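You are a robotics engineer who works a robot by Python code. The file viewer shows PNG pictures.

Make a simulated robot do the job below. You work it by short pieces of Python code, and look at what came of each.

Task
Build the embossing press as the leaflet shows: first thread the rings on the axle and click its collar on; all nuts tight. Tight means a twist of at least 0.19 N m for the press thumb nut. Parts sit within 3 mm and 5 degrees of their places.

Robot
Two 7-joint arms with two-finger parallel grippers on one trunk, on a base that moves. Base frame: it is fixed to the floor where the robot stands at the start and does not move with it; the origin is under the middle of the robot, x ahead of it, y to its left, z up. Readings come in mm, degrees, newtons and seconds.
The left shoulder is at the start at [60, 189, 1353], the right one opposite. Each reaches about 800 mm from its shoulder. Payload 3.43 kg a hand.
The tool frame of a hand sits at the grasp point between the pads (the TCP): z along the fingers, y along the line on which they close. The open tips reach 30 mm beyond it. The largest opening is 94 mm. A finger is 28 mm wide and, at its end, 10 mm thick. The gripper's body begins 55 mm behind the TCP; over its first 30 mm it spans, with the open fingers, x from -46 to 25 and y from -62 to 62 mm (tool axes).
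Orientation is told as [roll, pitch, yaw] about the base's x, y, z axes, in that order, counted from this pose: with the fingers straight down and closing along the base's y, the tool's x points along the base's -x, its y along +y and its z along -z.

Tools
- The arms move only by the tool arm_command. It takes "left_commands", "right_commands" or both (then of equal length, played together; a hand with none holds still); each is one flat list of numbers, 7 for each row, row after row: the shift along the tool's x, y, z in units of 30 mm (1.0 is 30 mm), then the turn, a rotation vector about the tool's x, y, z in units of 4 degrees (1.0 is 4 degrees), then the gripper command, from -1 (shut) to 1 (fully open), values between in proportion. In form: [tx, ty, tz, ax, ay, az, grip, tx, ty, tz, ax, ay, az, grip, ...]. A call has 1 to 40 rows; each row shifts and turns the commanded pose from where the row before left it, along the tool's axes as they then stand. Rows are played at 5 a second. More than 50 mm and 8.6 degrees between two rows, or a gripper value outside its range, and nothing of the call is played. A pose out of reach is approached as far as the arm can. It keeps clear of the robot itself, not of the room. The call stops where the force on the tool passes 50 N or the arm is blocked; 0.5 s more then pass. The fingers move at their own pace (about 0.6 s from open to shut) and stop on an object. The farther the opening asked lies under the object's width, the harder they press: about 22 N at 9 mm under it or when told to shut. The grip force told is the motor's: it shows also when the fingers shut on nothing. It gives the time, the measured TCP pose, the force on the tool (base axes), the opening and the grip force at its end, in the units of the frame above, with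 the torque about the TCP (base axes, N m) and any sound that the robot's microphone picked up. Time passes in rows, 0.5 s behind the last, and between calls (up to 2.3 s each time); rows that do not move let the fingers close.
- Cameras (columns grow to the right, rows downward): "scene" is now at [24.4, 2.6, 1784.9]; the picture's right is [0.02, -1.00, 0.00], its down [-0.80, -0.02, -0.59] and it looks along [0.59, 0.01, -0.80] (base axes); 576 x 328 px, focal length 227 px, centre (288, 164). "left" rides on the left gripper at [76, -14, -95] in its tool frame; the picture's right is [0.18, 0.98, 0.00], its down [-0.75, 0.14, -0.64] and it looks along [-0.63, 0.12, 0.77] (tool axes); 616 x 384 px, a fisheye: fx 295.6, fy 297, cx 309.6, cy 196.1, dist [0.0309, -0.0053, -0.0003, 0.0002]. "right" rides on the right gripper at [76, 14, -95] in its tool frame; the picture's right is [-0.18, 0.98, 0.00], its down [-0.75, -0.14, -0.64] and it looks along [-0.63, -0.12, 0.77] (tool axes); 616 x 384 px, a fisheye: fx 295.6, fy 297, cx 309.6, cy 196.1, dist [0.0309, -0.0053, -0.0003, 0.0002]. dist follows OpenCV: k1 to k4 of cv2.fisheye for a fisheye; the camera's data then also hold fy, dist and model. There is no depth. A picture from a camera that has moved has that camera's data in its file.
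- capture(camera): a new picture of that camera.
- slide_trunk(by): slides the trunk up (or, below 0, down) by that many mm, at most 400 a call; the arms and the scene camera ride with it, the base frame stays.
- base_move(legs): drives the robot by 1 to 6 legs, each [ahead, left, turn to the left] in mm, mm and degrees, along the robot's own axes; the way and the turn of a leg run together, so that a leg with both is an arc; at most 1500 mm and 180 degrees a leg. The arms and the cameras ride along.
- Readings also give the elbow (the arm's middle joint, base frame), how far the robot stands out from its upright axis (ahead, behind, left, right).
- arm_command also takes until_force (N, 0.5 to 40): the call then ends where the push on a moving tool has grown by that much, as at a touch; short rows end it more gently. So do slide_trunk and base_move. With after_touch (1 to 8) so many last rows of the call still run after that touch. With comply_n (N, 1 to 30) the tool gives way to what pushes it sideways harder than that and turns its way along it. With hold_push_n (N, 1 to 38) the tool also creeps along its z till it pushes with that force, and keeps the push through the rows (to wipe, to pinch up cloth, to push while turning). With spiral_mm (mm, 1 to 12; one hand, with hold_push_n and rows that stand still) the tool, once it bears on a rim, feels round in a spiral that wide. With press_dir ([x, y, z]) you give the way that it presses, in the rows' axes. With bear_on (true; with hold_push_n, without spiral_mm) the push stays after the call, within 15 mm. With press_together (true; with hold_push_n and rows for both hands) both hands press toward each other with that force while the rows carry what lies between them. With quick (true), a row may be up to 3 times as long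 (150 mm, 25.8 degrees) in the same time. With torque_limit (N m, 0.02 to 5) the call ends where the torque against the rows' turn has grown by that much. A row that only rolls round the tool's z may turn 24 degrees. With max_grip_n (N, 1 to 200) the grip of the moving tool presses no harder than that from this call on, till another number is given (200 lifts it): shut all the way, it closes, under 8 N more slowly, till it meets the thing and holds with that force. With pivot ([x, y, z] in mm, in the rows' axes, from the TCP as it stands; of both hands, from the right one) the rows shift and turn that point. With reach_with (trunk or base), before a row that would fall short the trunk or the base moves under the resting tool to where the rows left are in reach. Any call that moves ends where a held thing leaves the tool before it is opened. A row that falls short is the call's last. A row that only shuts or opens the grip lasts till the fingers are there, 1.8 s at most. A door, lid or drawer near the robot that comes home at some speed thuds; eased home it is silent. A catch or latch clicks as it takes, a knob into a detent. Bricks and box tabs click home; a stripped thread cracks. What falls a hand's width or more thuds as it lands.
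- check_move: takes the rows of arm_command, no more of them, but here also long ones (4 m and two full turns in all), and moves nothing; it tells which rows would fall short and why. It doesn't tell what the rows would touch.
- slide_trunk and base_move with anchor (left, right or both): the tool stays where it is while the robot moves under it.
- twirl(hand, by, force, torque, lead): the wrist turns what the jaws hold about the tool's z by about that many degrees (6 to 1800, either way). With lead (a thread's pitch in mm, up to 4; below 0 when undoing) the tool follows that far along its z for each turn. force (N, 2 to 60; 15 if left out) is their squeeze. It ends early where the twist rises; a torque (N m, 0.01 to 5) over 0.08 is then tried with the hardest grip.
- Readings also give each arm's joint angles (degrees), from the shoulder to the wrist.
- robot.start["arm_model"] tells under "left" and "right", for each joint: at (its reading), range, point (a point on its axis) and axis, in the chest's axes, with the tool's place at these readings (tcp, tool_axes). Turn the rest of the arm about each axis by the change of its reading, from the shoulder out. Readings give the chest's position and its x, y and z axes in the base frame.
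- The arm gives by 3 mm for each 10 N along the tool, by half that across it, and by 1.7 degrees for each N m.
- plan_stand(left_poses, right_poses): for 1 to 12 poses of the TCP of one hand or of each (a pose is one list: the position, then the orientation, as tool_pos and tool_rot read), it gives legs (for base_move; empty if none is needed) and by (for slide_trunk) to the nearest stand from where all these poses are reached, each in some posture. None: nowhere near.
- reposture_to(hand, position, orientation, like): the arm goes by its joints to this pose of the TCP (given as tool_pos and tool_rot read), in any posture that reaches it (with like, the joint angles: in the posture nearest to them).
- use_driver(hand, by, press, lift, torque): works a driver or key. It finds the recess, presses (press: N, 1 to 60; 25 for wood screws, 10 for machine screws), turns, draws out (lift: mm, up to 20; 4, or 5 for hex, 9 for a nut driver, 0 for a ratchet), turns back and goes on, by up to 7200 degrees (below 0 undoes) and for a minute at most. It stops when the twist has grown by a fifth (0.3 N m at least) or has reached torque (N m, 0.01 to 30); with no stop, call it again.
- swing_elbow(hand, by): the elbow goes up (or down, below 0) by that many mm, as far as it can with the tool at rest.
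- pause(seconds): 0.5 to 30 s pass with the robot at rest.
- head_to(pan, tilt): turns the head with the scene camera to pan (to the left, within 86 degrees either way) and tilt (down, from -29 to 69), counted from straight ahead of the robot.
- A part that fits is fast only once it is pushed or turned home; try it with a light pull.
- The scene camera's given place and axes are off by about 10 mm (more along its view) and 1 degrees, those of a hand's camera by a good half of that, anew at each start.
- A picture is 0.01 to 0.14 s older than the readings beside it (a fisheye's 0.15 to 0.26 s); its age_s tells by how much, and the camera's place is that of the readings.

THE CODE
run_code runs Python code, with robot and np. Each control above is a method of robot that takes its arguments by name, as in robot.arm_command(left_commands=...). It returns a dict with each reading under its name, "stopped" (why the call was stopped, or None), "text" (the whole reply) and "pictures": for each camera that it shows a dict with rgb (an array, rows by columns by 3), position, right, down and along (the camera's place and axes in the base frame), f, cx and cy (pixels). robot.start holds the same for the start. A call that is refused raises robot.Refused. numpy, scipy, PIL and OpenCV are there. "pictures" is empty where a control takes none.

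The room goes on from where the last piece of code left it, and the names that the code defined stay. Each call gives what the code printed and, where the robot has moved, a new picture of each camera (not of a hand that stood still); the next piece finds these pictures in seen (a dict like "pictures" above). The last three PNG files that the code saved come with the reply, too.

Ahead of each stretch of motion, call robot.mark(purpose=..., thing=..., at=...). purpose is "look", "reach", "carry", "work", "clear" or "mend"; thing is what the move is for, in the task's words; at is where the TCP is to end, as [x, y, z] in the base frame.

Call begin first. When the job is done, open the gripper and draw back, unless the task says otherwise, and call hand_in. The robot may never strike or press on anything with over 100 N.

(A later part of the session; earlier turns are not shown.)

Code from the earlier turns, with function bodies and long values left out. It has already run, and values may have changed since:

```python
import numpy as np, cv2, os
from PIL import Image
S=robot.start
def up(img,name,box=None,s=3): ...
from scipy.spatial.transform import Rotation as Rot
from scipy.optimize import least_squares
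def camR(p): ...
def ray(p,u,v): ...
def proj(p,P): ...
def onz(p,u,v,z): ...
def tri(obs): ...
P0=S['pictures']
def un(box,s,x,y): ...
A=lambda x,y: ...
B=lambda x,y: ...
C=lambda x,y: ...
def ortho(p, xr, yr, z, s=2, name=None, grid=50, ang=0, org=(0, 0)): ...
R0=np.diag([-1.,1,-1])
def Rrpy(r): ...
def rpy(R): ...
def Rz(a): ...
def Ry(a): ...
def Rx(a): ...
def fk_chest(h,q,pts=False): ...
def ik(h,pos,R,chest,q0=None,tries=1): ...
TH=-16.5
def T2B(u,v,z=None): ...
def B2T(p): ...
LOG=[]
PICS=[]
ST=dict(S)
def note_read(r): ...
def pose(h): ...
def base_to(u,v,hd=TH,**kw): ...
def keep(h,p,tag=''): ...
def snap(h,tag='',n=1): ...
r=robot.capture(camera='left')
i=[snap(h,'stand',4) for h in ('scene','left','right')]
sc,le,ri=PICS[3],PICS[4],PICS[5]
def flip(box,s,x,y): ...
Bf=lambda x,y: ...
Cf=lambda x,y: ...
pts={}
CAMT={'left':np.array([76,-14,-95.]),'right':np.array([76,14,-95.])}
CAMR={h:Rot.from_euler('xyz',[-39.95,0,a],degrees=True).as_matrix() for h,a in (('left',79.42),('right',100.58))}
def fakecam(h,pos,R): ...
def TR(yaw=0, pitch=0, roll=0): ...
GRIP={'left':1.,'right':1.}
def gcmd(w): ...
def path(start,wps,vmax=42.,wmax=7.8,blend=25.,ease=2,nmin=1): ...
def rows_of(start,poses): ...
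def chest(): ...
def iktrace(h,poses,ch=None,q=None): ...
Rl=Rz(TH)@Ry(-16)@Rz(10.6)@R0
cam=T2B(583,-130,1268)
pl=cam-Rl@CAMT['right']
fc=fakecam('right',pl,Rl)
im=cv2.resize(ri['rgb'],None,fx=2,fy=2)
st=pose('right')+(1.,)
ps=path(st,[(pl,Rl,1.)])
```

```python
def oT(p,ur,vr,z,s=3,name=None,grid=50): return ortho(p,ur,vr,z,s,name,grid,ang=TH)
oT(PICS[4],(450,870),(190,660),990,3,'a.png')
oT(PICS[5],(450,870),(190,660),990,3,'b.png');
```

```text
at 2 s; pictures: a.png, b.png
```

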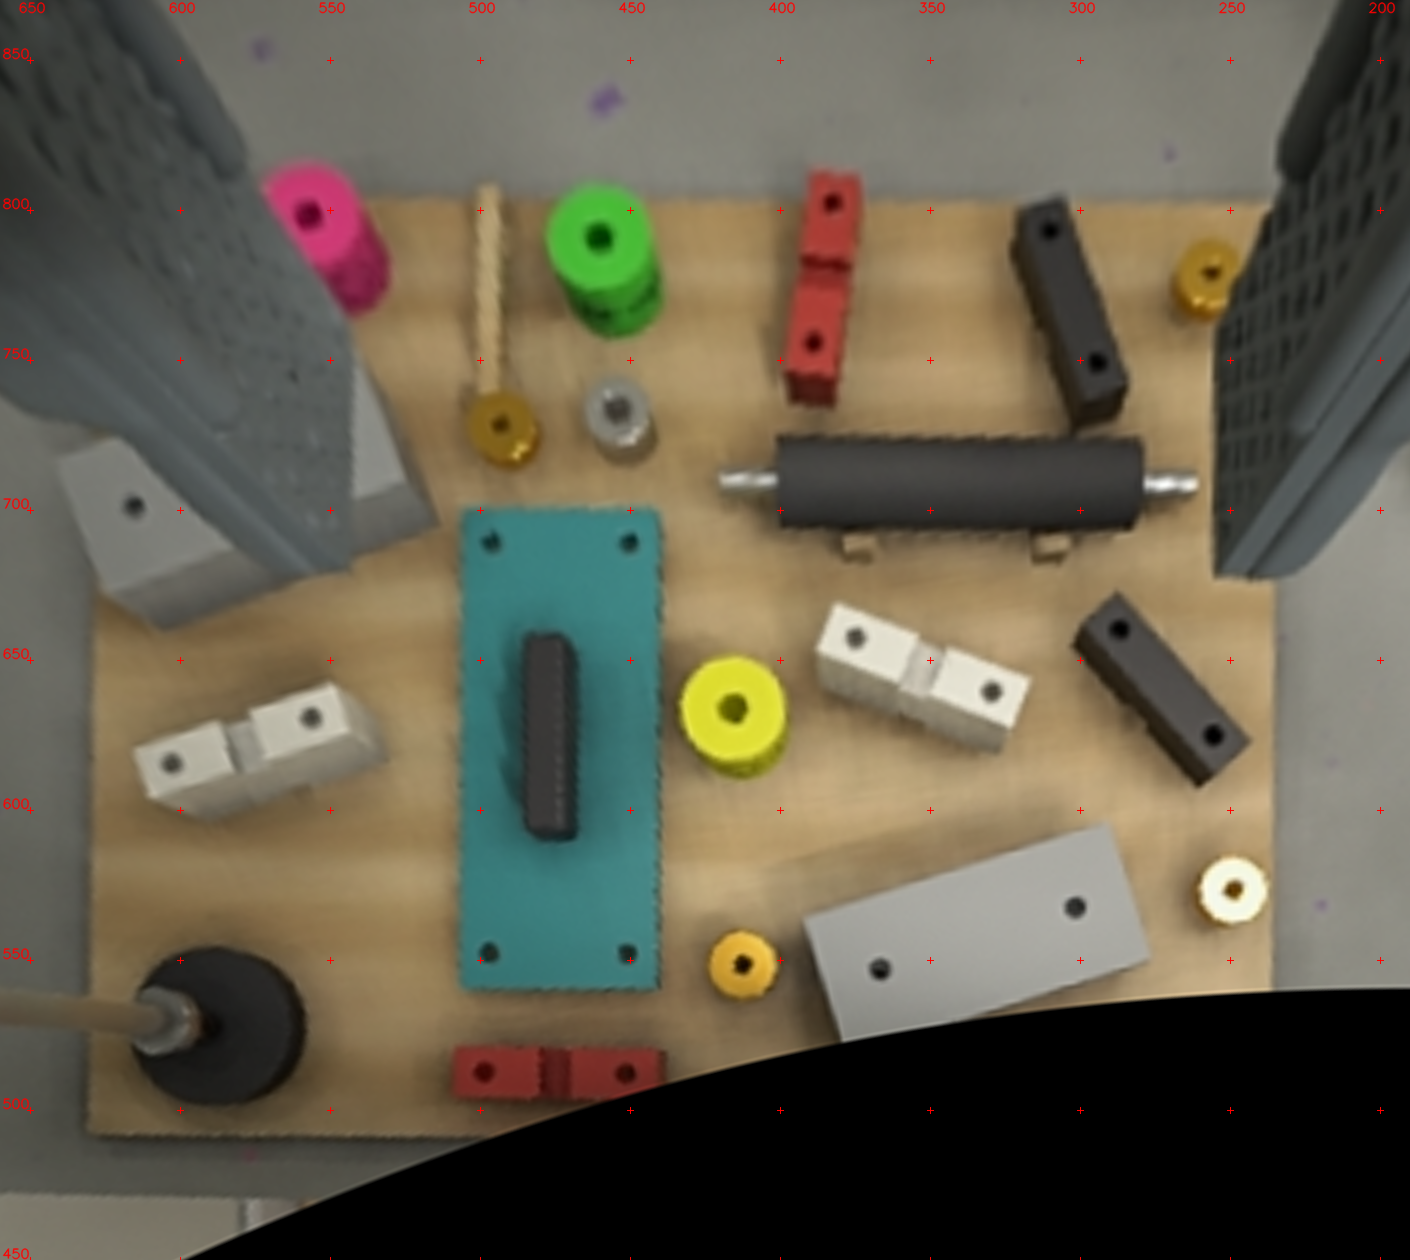

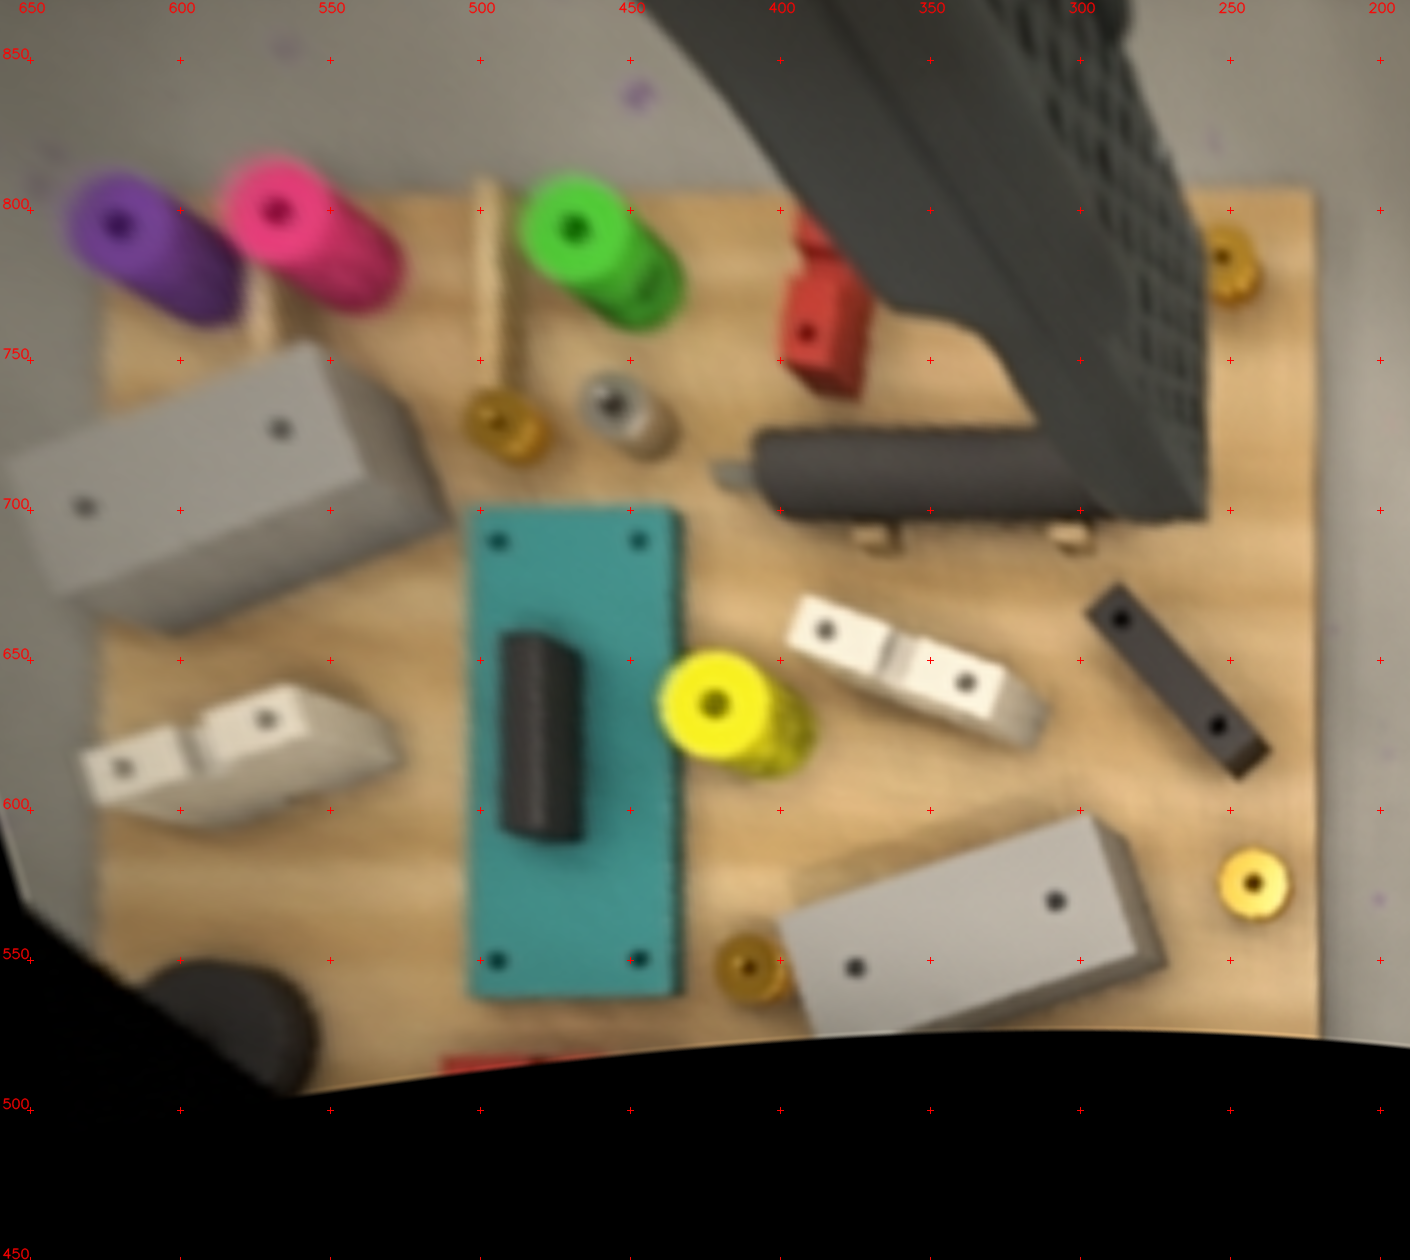

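```python
def short(r,h=None):
    out=[]
    for hh in ([h] if h else ['left','right']):
        if hh+'_tool_pos' in r:
            out.append('%s T=%s rot=%s F=%s M=%s w=%s gf=%s q=%s'%(hh,B2T(r[hh+'_tool_pos']),np.array(r[hh+'_tool_rot'])-[0,0,TH],r.get(hh+'_ft_force'),r.get(hh+'_wrist_torque'),r.get(hh+'_grip_width'),r.get(hh+'_finger_force'),r.get(hh+'_joint angles')))
    known=('t:','left_','right_','trunk travel','robot x','stands out','chest','head pan')
    ex=[l for l in r['text'].split('\n') if not l.startswith(known)]
    print('t',r.get('t'),'stopped:',r['stopped'],'|',' / '.join(ex),'| chest z',r.get('chest position',[0,0,0])[2]); print('\n'.join(out))
def go(h,wps,start=None,quiet=False,pk={},**kw):
    st=(pose(h) if start is None else start)+(GRIP[h],)
    wps=[(np.array(w[0],float),w[1],(w[2] if len(w)>2 else None)) for w in wps]
    W=[];g=GRIP[h]
    for w in wps:
        g=g if w[2] is None else w[2]; W.append((w[0],w[1],g))
    ps=path(st,W,**pk); rows=rows_of(st,ps)
    assert len(ps)<=40,len(ps)
    r=note_read(robot.arm_command(**{h+'_commands':rows},**kw)); GRIP[h]=g
    if not quiet: print('rows',len(ps)); short(r,h)
    return r
cam=T2B(583,-143,1268); pl=cam-Rl@CAMT['right']
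robot.mark(purpose='look',thing='leaflet',at=[float(a) for a in pl])
r=go('right',[(pl,Rl)])
print(r['pictures'].keys())
i=snap('right','leaf',4); j=snap('scene','leaf',4); print(i,j,B2T(pl))
p=PICS[i]; print(p['tR'].T@(p['position']-p['tp']))
def leafview(p,name,vr=(-250,170),sr=(0,310),s=4):
    V,Sg=np.meshgrid(np.arange(vr[1],vr[0],-1/s),np.arange(sr[1],sr[0],-1/s))
    W=np.stack([720+.46*Sg,V,960+.888*Sg],-1)@Rz(TH).T
    uv=proj(p,W).astype(np.float32); Image.fromarray(cv2.remap(p['rgb'],uv[...,0],uv[...,1],cv2.INTER_CUBIC)).save(name)
leafview(p,'a.png')
```

```text
rows 10
t 5.4 stopped: None | right joints allow a turn about the tool's z of: [220.0, -120.0] | chest z 1351.5
right T=[ 680.8 -142.9 1198.3] rot=[ -2.9 -15.8  10.8] F=[-0.4, 0.0, 0.4] M=[-0.04, 0.0, -0.01] w=94.1 gf=0.0 q=[21.8, 21.4, 17.0, 108.4, 17.7, 19.0, -47.8]
dict_keys([])
6 7 [ 683.5 -142.8 1198. ]
[ 75.9  14.2 -96.4]
at 5 s; pictures: scene, right, a.png
```

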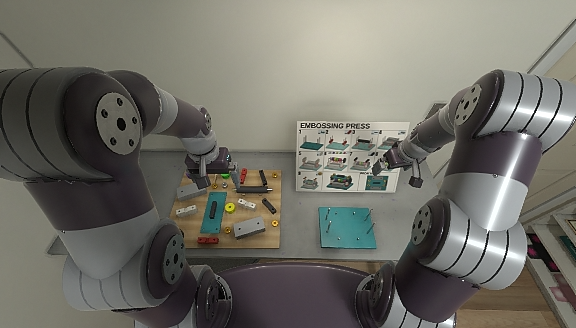

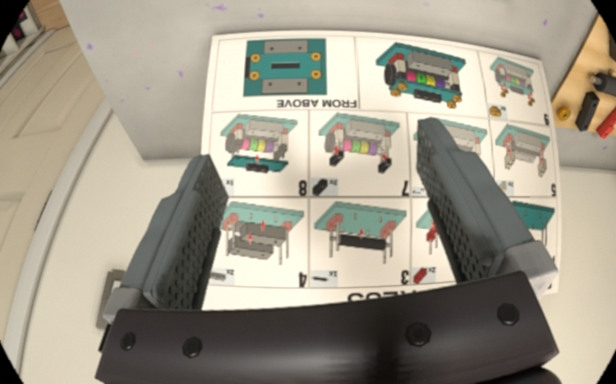

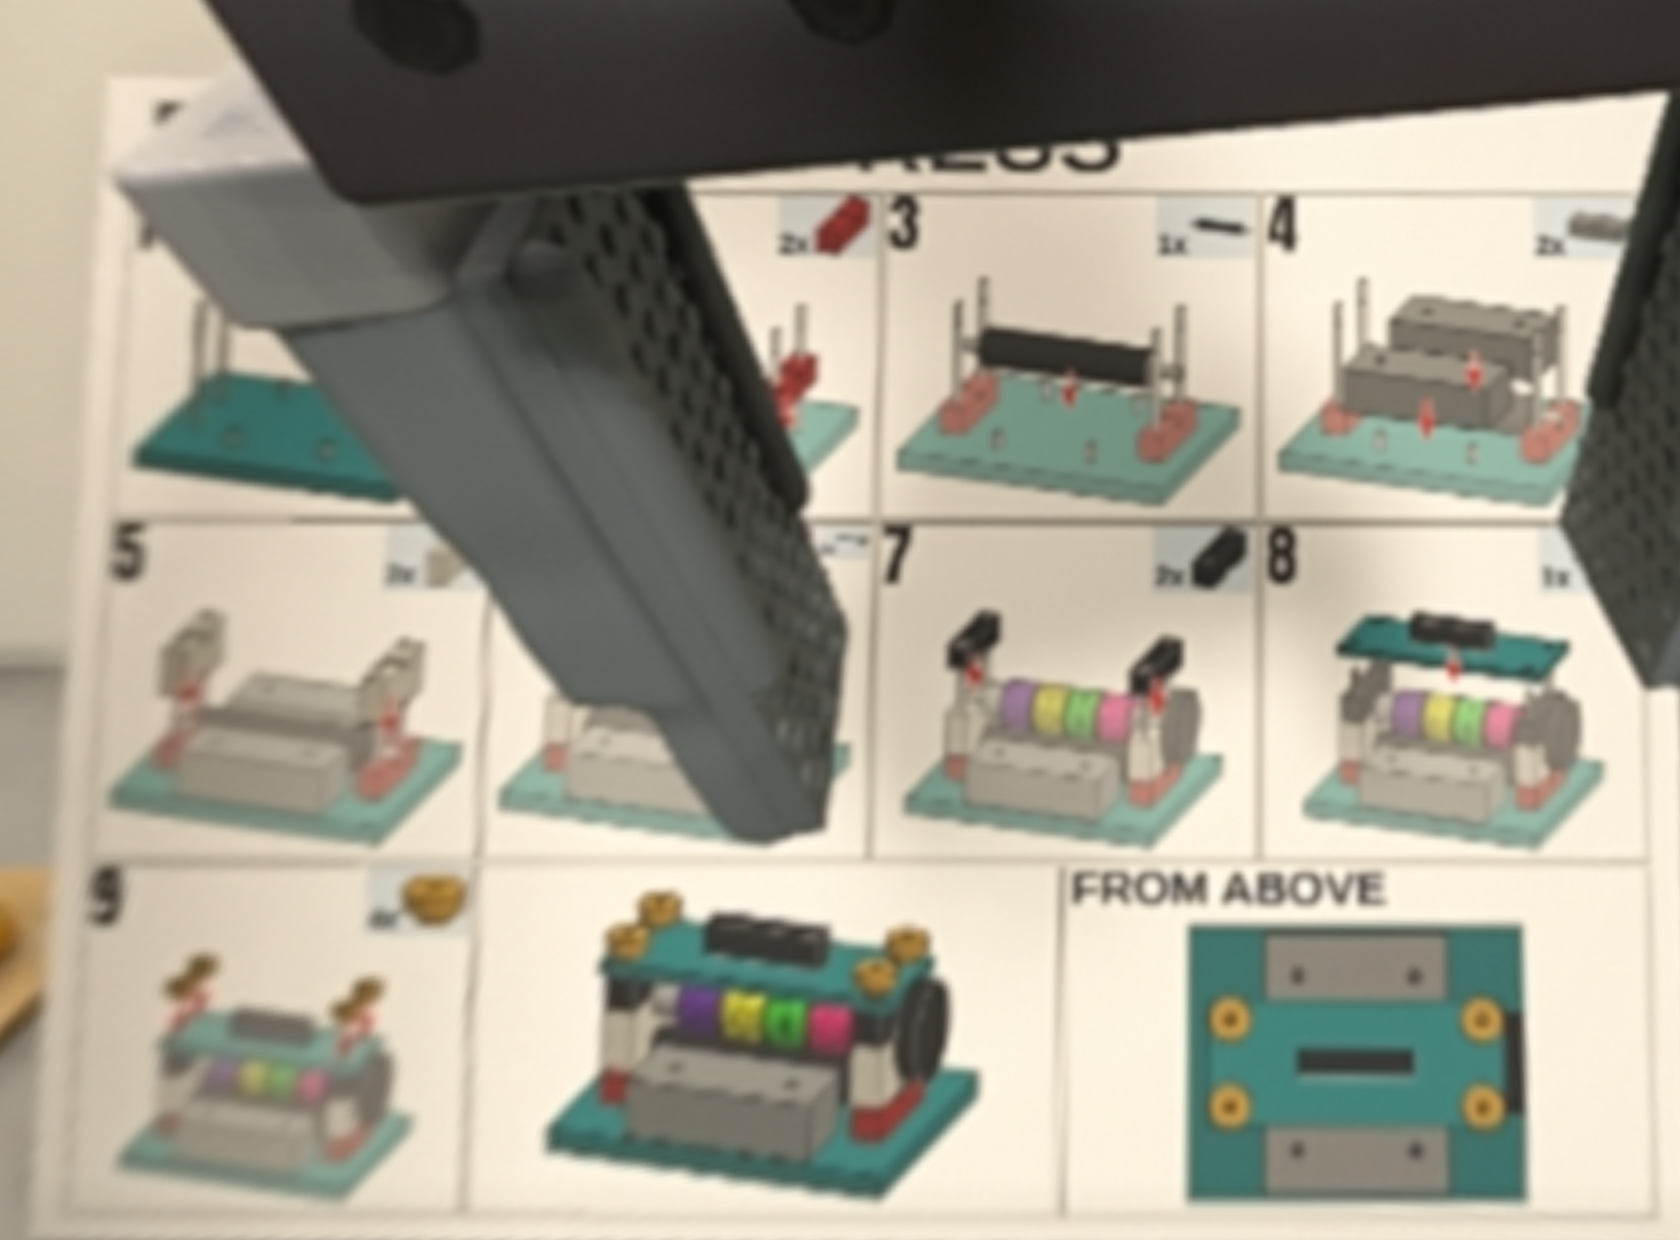

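```python
k=snap('left','leaf',4)
def camtcp(p):
    R=camR(p)@CAMR[p['cam']].T; return p['position']-R@CAMT[p['cam']],R
np.set_printoptions(precision=2,suppress=True,linewidth=170)
for i,p in enumerate(PICS):
    if p['cam']!='scene':
        a,R=camtcp(p); print(i,p['cam'],'cam',B2T(a),rpy(R),'read',B2T(p['tp']),rpy(p['tR']))
    else: print(i,'scene',B2T(p['position']),p['along'])
last=None
for l in [S]+LOG:
    if 'left_tool_pos' in l:
        ch=np.array(l['chest position']); A_=np.array(l['chest axes']).T
        print(l['t'],l['robot x, y, heading'],ch,[ (B2T(ch+A_@fk_chest(h,l[h+'_joint angles'])[0]),B2T(l[h+'_tool_pos'])) for h in('left','right')])
print(r['text'])
```

```text
0 scene [  22.66    9.42 1784.9 ] [ 0.59  0.01 -0.8 ]
1 left cam [ 285.34  298.64 1268.54] [0.05 0.06 0.01] read [ 286.74  300.93 1268.7 ] [0.  0.1 0. ]
2 right cam [ 348.49   38.79 1280.6 ] [-0.04  0.08 -0.02] read [ 348.63   39.54 1282.  ] [0. 0. 0.]
3 scene [ 251.84  181.08 1784.8 ] [ 0.57 -0.15 -0.8 ]
4 left cam [ 584.33  386.91 1268.72] [ -0.09   0.2  -16.03] read [ 585.13  387.54 1269.5 ] [ -0.1   0.2 -16. ]
5 right cam [ 573.04  119.74 1280.29] [ -0.09   0.25 -16.  ] read [ 571.78  119.93 1280.7 ] [ -0.1   0.2 -16. ]
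6 right cam [ 680.35 -143.02 1199.5 ] [ -3.01 -15.68  -5.76] read [ 680.83 -142.92 1198.3 ] [ -2.9 -15.8  -5.7]
7 scene [ 250.46  178.69 1784.9 ] [ 0.58 -0.15 -0.8 ]
8 left cam [ 584.47  385.84 1270.  ] [ -0.01   0.07 -16.06] read [ 583.35  385.45 1269.5 ] [  0.    0.1 -16. ]
0.0 [2.2, -0.5, -0.1] [   0.4    1.1 1352.7] [(array([ 284.23,  299.13, 1270.76]), array([ 286.74,  300.93, 1268.7 ])), (array([ 345.61,   38.92, 1282.54]), array([ 348.63,   39.54, 1282.  ]))]
2.5 [266.4, 107.2, -16.1] [ 269.5  106.2 1352.2] [(array([ 582.96,  386.32, 1269.25]), array([ 585.13,  387.54, 1269.5 ])), (array([ 570.86,  119.39, 1281.53]), array([ 571.78,  119.93, 1280.7 ]))]
5.4 [266.3, 107.2, -16.1] [ 268.7  105.2 1351.5] [(array([ 582.37,  385.24, 1269.26]), array([ 583.35,  385.45, 1269.5 ])), (array([ 680.8 , -142.93, 1197.83]), array([ 680.83, -142.92, 1198.3 ]))]
t: 5.4
left_tool_pos: [668.8, 203.9, 1269.5]
left_tool_rot: [0.0, 0.1, -16.0]
left_ft_force: [0.1, 0.7, 0.4]
left_wrist_torque: [-0.01, 0.01, 0.01]
left_grip_width: 94.1
left_finger_force: 0.0
left_joint angles: [3.2, 8.6, 4.8, 125.5, 0.0, 41.1, -3.3]
left_elbow: [467.8, 249.3, 1656.5]
right_tool_pos: [612.2, -330.4, 1198.3]
right_tool_rot: [-2.9, -15.8, -5.7]
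right_ft_force: [-0.4, 0.0, 0.4]
right_wrist_torque: [-0.04, 0.0, -0.01]
right_grip_width: 94.1
right_finger_force: 0.0
right_joint angles: [21.8, 21.4, 17.0, 108.4, 17.7, 19.0, -47.8]
right_elbow: [418.8, -205.7, 1601.9]
right joints allow a turn about the tool's z of: [220.0, -120.0]
trunk travel left (down, up): [-925.0, 65.0]
robot x, y, heading: [266.3, 107.2, -16.1]
stands out: [483.0, 260.0, 267.0, 388.0]
chest position: [268.7, 105.2, 1351.5]
chest axes: [[0.9612, -0.2758, -0.0013], [0.2758, 0.9612, 0.0004], [0.0011, -0.0008, 1.0]]
head pan, tilt: [1.4, 53.4]
at 5 s; pictures: none, as the robot has not moved
```

```python
from scipy.ndimage import map_coordinates, gaussian_filter
from scipy.optimize import minimize
RT=Rz(TH)
# ---- chest estimate (mean over readings at one stand), FK pose in the table frame
STAND={'from':0}
def chest_est():
    L=[];last=None
    for l in LOG[STAND['from']:]:
        if 'chest position' in l and l['t']!=last:
            last=l['t']; L.append(l)
    c=np.mean([np.array(l['chest position'])+[0,0,l['trunk travel left (down, up)'][1]-65] for l in L],0)
    R=Rot.from_matrix([np.array(l['chest axes']).T for l in L]).mean().as_matrix()
    return c,R,L
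def fkB(h,q,up_left=None):
    c,R,_=CH; p,Q=fk_chest(h,q)
    ul=ST['trunk travel left (down, up)'][1] if up_left is None else up_left
    return c+[0,0,65-ul]+R@p,R@Q
CH=chest_est(); print(CH[0],CH[1])
def patch(cam,P,half,res=0.2,ch=None):
    g=np.arange(-half,half+1e-6,res); U,V=np.meshgrid(-g,-g,indexing='ij')
    W=np.stack([P[0]+U,P[1]+V,np.full_like(U,P[2])],-1)@RT.T
    uv=proj(cam,W).astype(np.float32)
    return cv2.remap(cam['rgb'],uv[...,0],uv[...,1],cv2.INTER_CUBIC)
def circfit(cam,P,r0,sign=1,search=3.,angs=None,fixr=False,col=None):
    """fit a circle (dark inside: sign=1; any: 0) in the level plane through P (table frame); returns the centre and radius"""
    res=0.2; half=r0*1.6+search+2; im=patch(cam,P,half,res).astype(float); n=im.shape[0]; c0=half/res
    im=np.sqrt(np.clip(im,0,255))*16
    I=im.mean(-1) if col is None else im@np.array(col,float)
    I=gaussian_filter(I,1.5); gy,gx=np.gradient(I)
    a=np.radians(np.arange(0,360,6) if angs is None else angs); ca,sa=np.cos(a),np.sin(a)
    def score(x,sat):
        r=(r0 if fixr else x[2])/res; X=c0+x[0]/res+r*ca; Y=c0+x[1]/res+r*sa
        g=map_coordinates(gx,[Y,X],order=1)*ca+map_coordinates(gy,[Y,X],order=1)*sa
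        g=g*sign if sign else np.abs(g)
        return -np.mean(np.sign(g)*np.sqrt(np.abs(g)+sat)-np.sign(g)*np.sqrt(sat))
    gs=np.arange(-search,search+.01,0.5); best=min(((score([x,y,r0],.3),x,y) for x in gs for y in gs))
    r=minimize(score,[best[1],best[2],r0],args=(.3,),method='Nelder-Mead',options=dict(xatol=.01,fatol=1e-4,initial_simplex=np.array([best[1],best[2],r0])+np.vstack([np.zeros(3),.3*np.eye(3)])))
    return np.array([P[0]-r.x[1],P[1]-r.x[0],P[2]]),(r0 if fixr else r.x[2]),-r.fun
def pix(cam,PT): return proj(cam,RT@np.asarray(PT,float))
o4=lambda x,y:np.array([870-y/3,660-x/3,990.])
init=dict(pink=[(308,213),(277,211),4.5],green=[(599,237),(575,228),4.5],yellow=[(733,708),(715,704),4.5],collar=[(617,408),(613,404),4],
 nutA=[(1234,889),(1253,883),3],nutB=[(743,964),(750,967),3],nutC=[(500,424),(499,422),3],nutD=[(1211,272),(1222,257),3],
 red2a=[(813,342),(807,332),3.2],w1a=[(855,637),(825,629),3.2],w1b=[(991,691),(966,682),3.2],w2a=[(172,763),(123,768),3.2],w2b=[(311,717),(266,719),3.2],
 c1a=[(1119,629),(1121,618),3.2],c1b=[(1214,735),(1218,724),3.2],g1a=[(880,969),(855,967),3.2],g1b=[(1075,907),(1056,901),3.2],g2a=[(134,505),(85,506),3.2],
 t1=[(490,542),(498,541),3.2],t2=[(629,541),(639,540),3.2],t3=[(488,953),(497,960),3.2],t4=[(627,953),(639,958),3.2],
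 s1=[(605,101),(638,96),3.5],s2=[(261,48),(286,48),3],s3=[(1321,904),(1379,899),2])
PT={};RAD={};OBS={}
for n,(a,b,r_) in init.items():
    P,e=tri([(PICS[4],*pix(PICS[4],o4(*a))),(PICS[5],*pix(PICS[5],o4(*b)))]); PT[n]=B2T(P); RAD[n]=r_; print(n,PT[n],e)
```

```text
[ 269.1   105.7  1351.85] [[ 0.96  0.28  0.  ]
 [-0.28  0.96 -0.  ]
 [-0.   -0.    1.  ]]
pink [ 786.84  549.48 1006.02] [array([-0. ,  0.1]), array([-0. , -0.1])]
green [ 783.73  457.77 1001.51] [array([-0.1,  0.7]), array([-0.1, -0.6])]
yellow [631.44 414.59 999.32] [array([-0.1,  0.4]), array([-0. , -0.4])]
collar [733.62 454.01 991.71] [array([-0.1,  0.4]), array([-0. , -0.3])]
nutA [576.57 245.19 979.87] [array([-0.1,  0.9]), array([-0.1, -0.8])]
nutB [548.62 412.75 986.19] [array([ 0.1, -0.3]), array([-0. ,  0.3])]
nutC [728.84 493.29 990.27] [array([-0. ,  0.2]), array([-0. , -0.2])]
nutD [786.03 254.12 984.27] [array([-0.2,  1.3]), array([-0.1, -1.2])]
red2a [756.02 388.89 992.45] [array([-0.2,  0.9]), array([-0.1, -0.8])]
w1a [ 652.76  374.86 1005.19] [array([-0.2,  0.8]), array([-0. , -0.7])]
w1b [ 636.51  331.03 1002.79] [array([-0.2,  1. ]), array([-0. , -0.9])]
w2a [ 607.17  586.5  1016.04] [array([ 0.2, -0.7]), array([-0. ,  0.6])]
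w2b [ 622.73  544.65 1013.62] [array([ 0.1, -0.4]), array([0. , 0.3])]
c1a [662.59 286.55 988.98] [array([-0.2,  1.2]), array([-0.1, -1.2])]
c1b [627.44 254.5  988.13] [array([-0.2,  1.3]), array([-0.1, -1.3])]
g1a [ 545.82  366.86 1002.98] [array([-0. ,  0.1]), array([ 0. , -0.1])]
g1b [566.95 303.48 999.92] [array([-0.1,  0.7]), array([-0. , -0.6])]
g2a [ 688.03  598.51 1015.78] [array([ 0. , -0.2]), array([0. , 0.2])]
t1 [691.74 498.21 985.43] [array([-0. ,  0.1]), array([-0. , -0.1])]
t2 [692.6  451.52 984.37] [array([-0. ,  0.1]), array([-0. , -0.1])]
t3 [551.78 498.95 985.14] [array([ 0.3, -0.8]), array([-0. ,  0.7])]
t4 [552.34 452.39 983.42] [array([ 0.2, -0.6]), array([-0. ,  0.5])]
s1 [854.39 462.93 970.42] [array([-0.1,  0.4]), array([-0. , -0.3])]
s2 [867.23 580.68 975.68] [array([-0.,  0.]), array([-0., -0.])]
s3 [575.24 206.08 957.12] [array([-0.1,  0.9]), array([-0.1, -0.9])]
at 5 s; pictures: none, as the robot has not moved
```

```python
MOUNT={'left':np.zeros(6),'right':np.zeros(6)}   # shift (tool axes), rotation vector (deg, tool axes)
DP={}                                            # small pose correction per picture (table-frame shift, deg)
def basepose(i):
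    p=PICS[i]
    if 'bp' not in p:
        a,Ra=camtcp(p); b,Rb=p['tp'],p['tR']
        if p['t']>0:
            c,Rc=fkB(p['cam'],p['q'],p.get('ul',65)); 
            p['bp']=(0.25*a+0.25*b+0.5*c,Rot.from_matrix([Ra,Rb,Rc]).mean().as_matrix())
        else: p['bp']=((a+b)/2,Rot.from_matrix([Ra,Rb]).mean().as_matrix())
    return p['bp']
def toolpose(i,d=None):
    t,R=basepose(i); d=DP.get(i,np.zeros(6)) if d is None else d
    return t+RT@d[:3],Rot.from_rotvec(RT@np.radians(d[3:])).as_matrix()@R
def camat(h,t,R,m=None,src=None):
    m=MOUNT[h] if m is None else m
    c=dict(src if src is not None else PICS[4]); Rc=R@Rot.from_rotvec(np.radians(m[3:])).as_matrix()@CAMR[h]
    c['position']=t+R@(CAMT[h]+m[:3]); c['right'],c['down'],c['along']=Rc.T; return c
def C_(i,m=None,d=None):
    p=PICS[i]
    if p['cam']=='scene': return p
    return camat(p['cam'],*toolpose(i,d),m,p)
def observe(i,names,search=3.,show=None,minscore=0.,sign=None):
    cam=C_(i); tiles=[]
    for n in names:
        u=pix(cam,PT[n])
        if not(4<u[0]<611 and 4<u[1]<379): continue
        P,r_,s=circfit(cam,PT[n],RAD[n],SIGN.get(n,1),search)
        ok=s>=minscore and abs(r_-RAD[n])<0.35*RAD[n]+.3
        if ok: OBS[(i,n)]=pix(cam,P)
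        half=max(12,RAD[n]*1.6); res=half/70
        im=np.ascontiguousarray(patch(cam,PT[n],half,res)[:140,:140])
        cv2.circle(im,(int((70-(P[1]-PT[n][1])/res)*16),int((70-(P[0]-PT[n][0])/res)*16)),int(abs(r_)/res*16),(0,255,255) if ok else (255,0,0),1,cv2.LINE_AA,4)
        cv2.putText(im,'%d %s %.1f %.1f'%(i,n,r_,s),(1,11),0,.38,(255,255,255),1,cv2.LINE_AA); tiles.append(im)
    return tiles
SIGN={}
def sheet(tiles,name,w=10):
    tiles=list(tiles)
    while len(tiles)%w: tiles.append(np.zeros_like(tiles[0]))
    Image.fromarray(np.vstack([np.hstack(tiles[k:k+w]) for k in range(0,len(tiles),w)])).save(name)
T_=observe(4,list(PT),2)+observe(5,list(PT),2)
T_+=observe(1,['yellow','nutA','nutB','w1a','w1b','c1a','c1b','g1a','g1b','t3','t4'],7)+observe(2,['nutA','t3','t4','c1b','nutD'],7)
sheet(T_,'a.png',11)
```

```text
at 5 s; pictures: a.png
```

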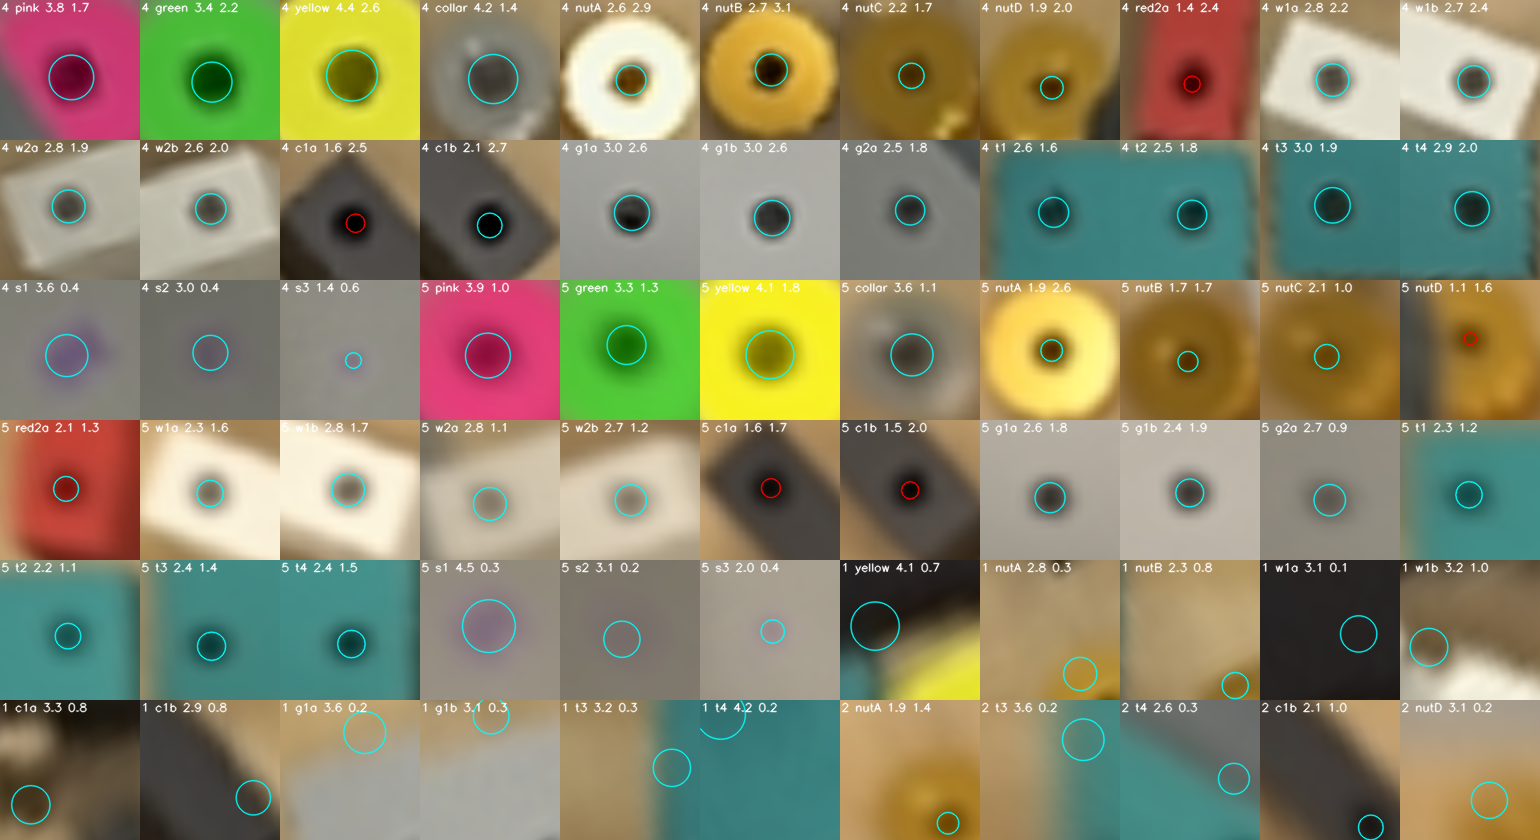

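```python
def circfit(cam,P,r0,sign=1,search=3.,angs=None,fixr=False,col=None):
    res=0.2; half=r0*1.6+search+2; im=patch(cam,P,half,res).astype(float); c0=half/res
    I=im.mean(-1) if col is None else im@np.array(col,float)
    I=gaussian_filter(I,1.5); gy,gx=np.gradient(I)
    a=np.radians(np.arange(0,360,6) if angs is None else angs); ca,sa=np.cos(a),np.sin(a)
    def score(x,sat):
        r=(r0 if fixr else x[2])/res; X=c0+x[0]/res+r*ca; Y=c0+x[1]/res+r*sa
        g=map_coordinates(gx,[Y,X],order=1)*ca+map_coordinates(gy,[Y,X],order=1)*sa
        g=g*sign if sign else np.abs(g)
        return -np.mean(np.sign(g)*np.sqrt(np.abs(g)+sat)-np.sign(g)*np.sqrt(sat))
    gs=np.arange(-search,search+.01,0.5); best=min(((score([x,y,r0],.3),x,y) for x in gs for y in gs))
    r=minimize(score,[best[1],best[2],r0],args=(.3,),method='Nelder-Mead',options=dict(xatol=.01,fatol=1e-4,initial_simplex=np.array([best[1],best[2],r0])+np.vstack([np.zeros(3),.3*np.eye(3)])))
    return np.array([P[0]-r.x[1],P[1]-r.x[0],P[2]]),(r0 if fixr else r.x[2]),-r.fun
def observe(i,names,search=3.,minscore=0.,seeds={}):
    cam=C_(i); tiles=[]
    for n in list(names)+[k for k in seeds if k not in names]:
        P0_=PT[n] if n not in seeds else B2T(onz(cam,*seeds[n],PT[n][2]))
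        u=pix(cam,P0_)
        if not(4<u[0]<611 and 4<u[1]<379): continue
        P,r_,s=circfit(cam,P0_,RAD[n],SIGN.get(n,1),search)
        ok=s>=minscore and abs(r_-RAD[n])<0.4*RAD[n]+.3
        if ok: OBS[(i,n)]=pix(cam,P)
        else: OBS.pop((i,n),None)
        half=max(12,RAD[n]*1.6); res=half/70
        im=np.ascontiguousarray(patch(cam,P0_,half,res)[:140,:140])
        cv2.circle(im,(int((70-(P[1]-P0_[1])/res)*16),int((70-(P[0]-P0_[0])/res)*16)),int(abs(r_)/res*16),(0,255,255) if ok else (255,0,0),1,cv2.LINE_AA,4)
        cv2.putText(im,'%d %s %.1f %.1f'%(i,n,r_,s),(1,11),0,.38,(255,255,255),1,cv2.LINE_AA); tiles.append(im)
    return tiles
OBS.clear()
for n in PT:
    if n.startswith('nut'): RAD[n]=2.6
T_=observe(4,list(PT),2)+observe(5,list(PT),2)+observe(8,list(PT),3)
s1={k:C(*v)[1:] for k,v in dict(yellow=(1115,766),nutA=(809,536),nutB=(1188,630),w1a=(941,722),w1b=(1018,776),c1a=(842,703),c1b=(798,633),g1a=(1087,617),g1b=(931,597),t3=(1354,693),t4=(1263,661)).items()}
s2={k:B(*v)[1:] for k,v in dict(nutA=(914,357),t3=(1371,358),t4=(1304,351),c1b=(906,453)).items()}
T2_=observe(1,[],2,seeds=s1)+observe(2,[],2,seeds=s2)
sheet(T2_,'a.png',8)
ZEQ=[('w1a','w1b','w2a','w2b'),('c1a','c1b'),('g1a','g1b','g2a'),('t1','t2','t3','t4'),('nutA','nutB','nutC','nutD'),('s1','s2','s3')]
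ZFIX={}
from scipy.sparse import lil_matrix
def BA(verbose=True,sp=0.7,sr=0.08):
    ks=list(OBS); names=sorted({n for _,n in ks}); cnt={n:sum(1 for k in ks if k[1]==n) for n in names}
    pics=sorted({i for i,_ in ks}); ni={n:j for j,n in enumerate(names)}; pi={i:j for j,i in enumerate(pics)}
    x0=np.r_[MOUNT['left'],MOUNT['right'],np.concatenate([DP.get(i,np.zeros(6)) for i in pics]),np.concatenate([PT[n] for n in names])]
    o=12+6*len(pics); byp={i:[n for j,n in ks if j==i] for i in pics}; X0=x0[o:].reshape(-1,3).copy()
    idx={i:[ni[n] for n in byp[i]] for i in pics}; ob={i:np.array([OBS[(i,n)] for n in byp[i]]) for i in pics}
    def f(x,parts=False):
        X=x[o:].reshape(-1,3); R=[];E={}
        for i in pics:
            h=PICS[i]['cam']; m=x[:6] if h=='left' else x[6:12]
            cam=C_(i,m,x[12+6*pi[i]:18+6*pi[i]]); e=proj(cam,X[idx[i]]@RT.T)-ob[i]; E[i]=e
            w=np.array([0.5 if n.startswith(('s','nut')) else 1 for n in byp[i]])[:,None]
            e=e*w/0.25; R.append((np.sign(e)*np.sqrt(2*(np.sqrt(1+e**2)-1))).ravel())
        if parts: return E
        R.append(x[:12]/np.array([4,4,4,.6,.6,.6]*2))
        for i in pics:
            k=2.5 if PICS[i]['t']==0 else 1.
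            R.append(x[12+6*pi[i]:18+6*pi[i]]/(k*np.array([sp,sp,sp,sr,sr,sr])))
        for g in ZEQ:
            z=np.array([X[ni[n],2] for n in g if n in ni]); R.append((z-z.mean())/0.2 if len(z) else [])
        R.append([(X[ni[n],2]-z)/s for n,(z,s) in ZFIX.items() if n in ni])
        R.append((X-X0).ravel()/100)
        return np.concatenate(R)
    r=least_squares(f,x0,x_scale='jac',max_nfev=30); x=r.x
    MOUNT['left'],MOUNT['right']=x[:6].copy(),x[6:12].copy()
    for i in pics: DP[i]=x[12+6*pi[i]:18+6*pi[i]].copy()
    for n in names: PT[n]=x[o+3*ni[n]:o+3*ni[n]+3].copy()
    sd=np.sqrt(np.diag(np.linalg.inv(r.jac.T@r.jac)))
    global SD; SD={n:sd[o+3*ni[n]:o+3*ni[n]+3] for n in names}
    if verbose:
        print('mount L',MOUNT['left'],sd[:6]); print('mount R',MOUNT['right'],sd[6:12])
        E=f(x,True)
        for i in pics:
            if verbose is True or i>=verbose:
                e=np.linalg.norm(E[i],axis=1); print(i,PICS[i]['cam'],len(e),'rms %.2f'%np.sqrt(np.mean(e**2)),DP[i],[(n,round(float(a),1)) for n,a in zip(byp[i],e) if a>0.9])
BA()
for n in PT: print(n,PT[n],SD[n])
```

```text
mount L [-2.52  1.88 -4.69  0.14 -0.06 -0.92] [2.98 3.21 2.95 0.28 0.24 0.28]
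mount R [ 1.02 -2.9   3.91  0.38 -0.75  0.07] [2.68 2.69 2.95 0.21 0.2  0.29]
1 left 11 rms 9.76 [-0.13  0.12  1.32  0.09 -0.1  -0.02] [('w1a', 23.1), ('w1b', 22.7)]
2 right 4 rms 0.12 [ 0.41  1.3  -0.69 -0.02 -0.01 -0.  ] []
4 left 25 rms 0.14 [-0.2  -0.06  0.11  0.   -0.   -0.01] []
5 right 25 rms 0.18 [-0.15 -0.27 -0.01 -0.   -0.02  0.  ] []
8 left 24 rms 0.11 [ 0.29  0.09 -0.18 -0.02  0.03  0.02] []
pink [809.34 570.18 980.04] [4.62 4.95 4.16]
green [803.22 469.15 980.65] [4.18 4.27 4.05]
yellow [640.5  420.12 980.69] [3.45 3.82 3.89]
collar [749.77 464.25 969.38] [3.94 4.19 4.06]
nutA [582.64 241.46 967.77] [3.03 3.19 3.91]
nutB [553.04 416.84 967.76] [3.37 3.84 3.91]
nutC [744.67 506.33 967.76] [4.13 4.51 3.91]
nutD [803.79 252.82 967.77] [3.8  3.52 3.91]
red2a [772.54 394.72 973.2 ] [3.83 3.88 4.03]
w1a [662.68 377.99 987.57] [3.38 3.63 3.8 ]
w1b [645.12 331.74 987.65] [3.24 3.44 3.8 ]
w2a [616.23 609.63 987.61] [3.98 5.07 3.8 ]
w2b [632.47 562.6  987.61] [3.85 4.7  3.8 ]
c1a [672.36 285.33 974.82] [3.24 3.35 3.91]
c1b [635.59 251.88 974.83] [3.09 3.22 3.9 ]
g1a [550.21 367.83 986.99] [3.21 3.53 3.76]
g1b [572.23 301.75 986.96] [3.08 3.3  3.76]
g2a [704.11 624.26 986.98] [4.3  5.25 3.77]
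t1 [705.19 510.67 962.37] [3.92 4.4  3.9 ]
t2 [705.92 461.04 962.39] [3.77 4.11 3.9 ]
t3 [556.26 509.2  962.35] [3.62 4.3  3.9 ]
t4 [556.96 459.21 962.42] [3.47 4.01 3.89]
s1 [880.9  476.76 945.8 ] [5.07 4.72 4.33]
s2 [897.5  606.43 945.82] [5.65 5.69 4.33]
s3 [581.48 200.97 945.81] [3.04 3.18 4.32]
at 5 s; pictures: a.png
```

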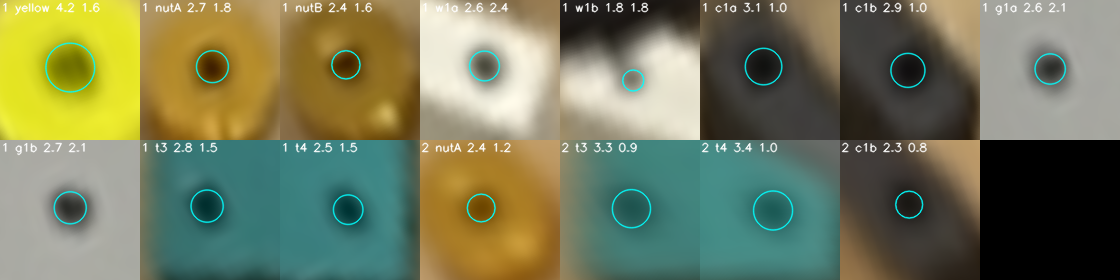

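```python
OBS[(1,'w1b')]=OBS.pop((1,'w1a')); OBS.pop((1,'w1a'),None)
BA()
def crop(i,box,s,name,marks=None):
    im=PICS[i]['rgb'][box[1]:box[3],box[0]:box[2]]
    im=np.ascontiguousarray(cv2.resize(im,None,fx=s,fy=s,interpolation=cv2.INTER_CUBIC))
    for n,P in (marks or {}).items():
        u=pix(C_(i),P); x,y=(u[0]-box[0]+.5)*s-.5,(u[1]-box[1]+.5)*s-.5
        if 0<=x<im.shape[1] and 0<=y<im.shape[0]:
            cv2.drawMarker(im,(int(round(x)),int(round(y))),(255,0,0),cv2.MARKER_CROSS,9,1); cv2.putText(im,n,(int(x)+6,int(y)-6),0,.4,(255,0,0),1,cv2.LINE_AA)
    if name: Image.fromarray(im).save(name)
    return im
crop(5,(120,0,300,135),8,'a.png'); crop(1,(5,60,145,195),8,'b.png'); crop(2,(195,115,335,235),8,'c.png');
```

```text
mount L [-2.77  2.52 -4.33  0.12 -0.04 -0.92] [2.98 3.21 2.95 0.28 0.24 0.28]
mount R [ 0.91 -2.83  4.3   0.37 -0.74  0.08] [2.68 2.69 2.95 0.2  0.2  0.29]
1 left 10 rms 0.19 [-0.22  0.12  1.31  0.07 -0.07 -0.03] []
2 right 4 rms 0.11 [ 0.23  1.18 -0.74 -0.02  0.01  0.01] []
4 left 25 rms 0.14 [-0.19 -0.05  0.1   0.   -0.01 -0.  ] []
5 right 25 rms 0.18 [-0.11 -0.26 -0.01 -0.   -0.02 -0.  ] []
8 left 24 rms 0.11 [ 0.3   0.1  -0.18 -0.01  0.02  0.02] []
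at 5 s; pictures: a.png, b.png, c.png
```

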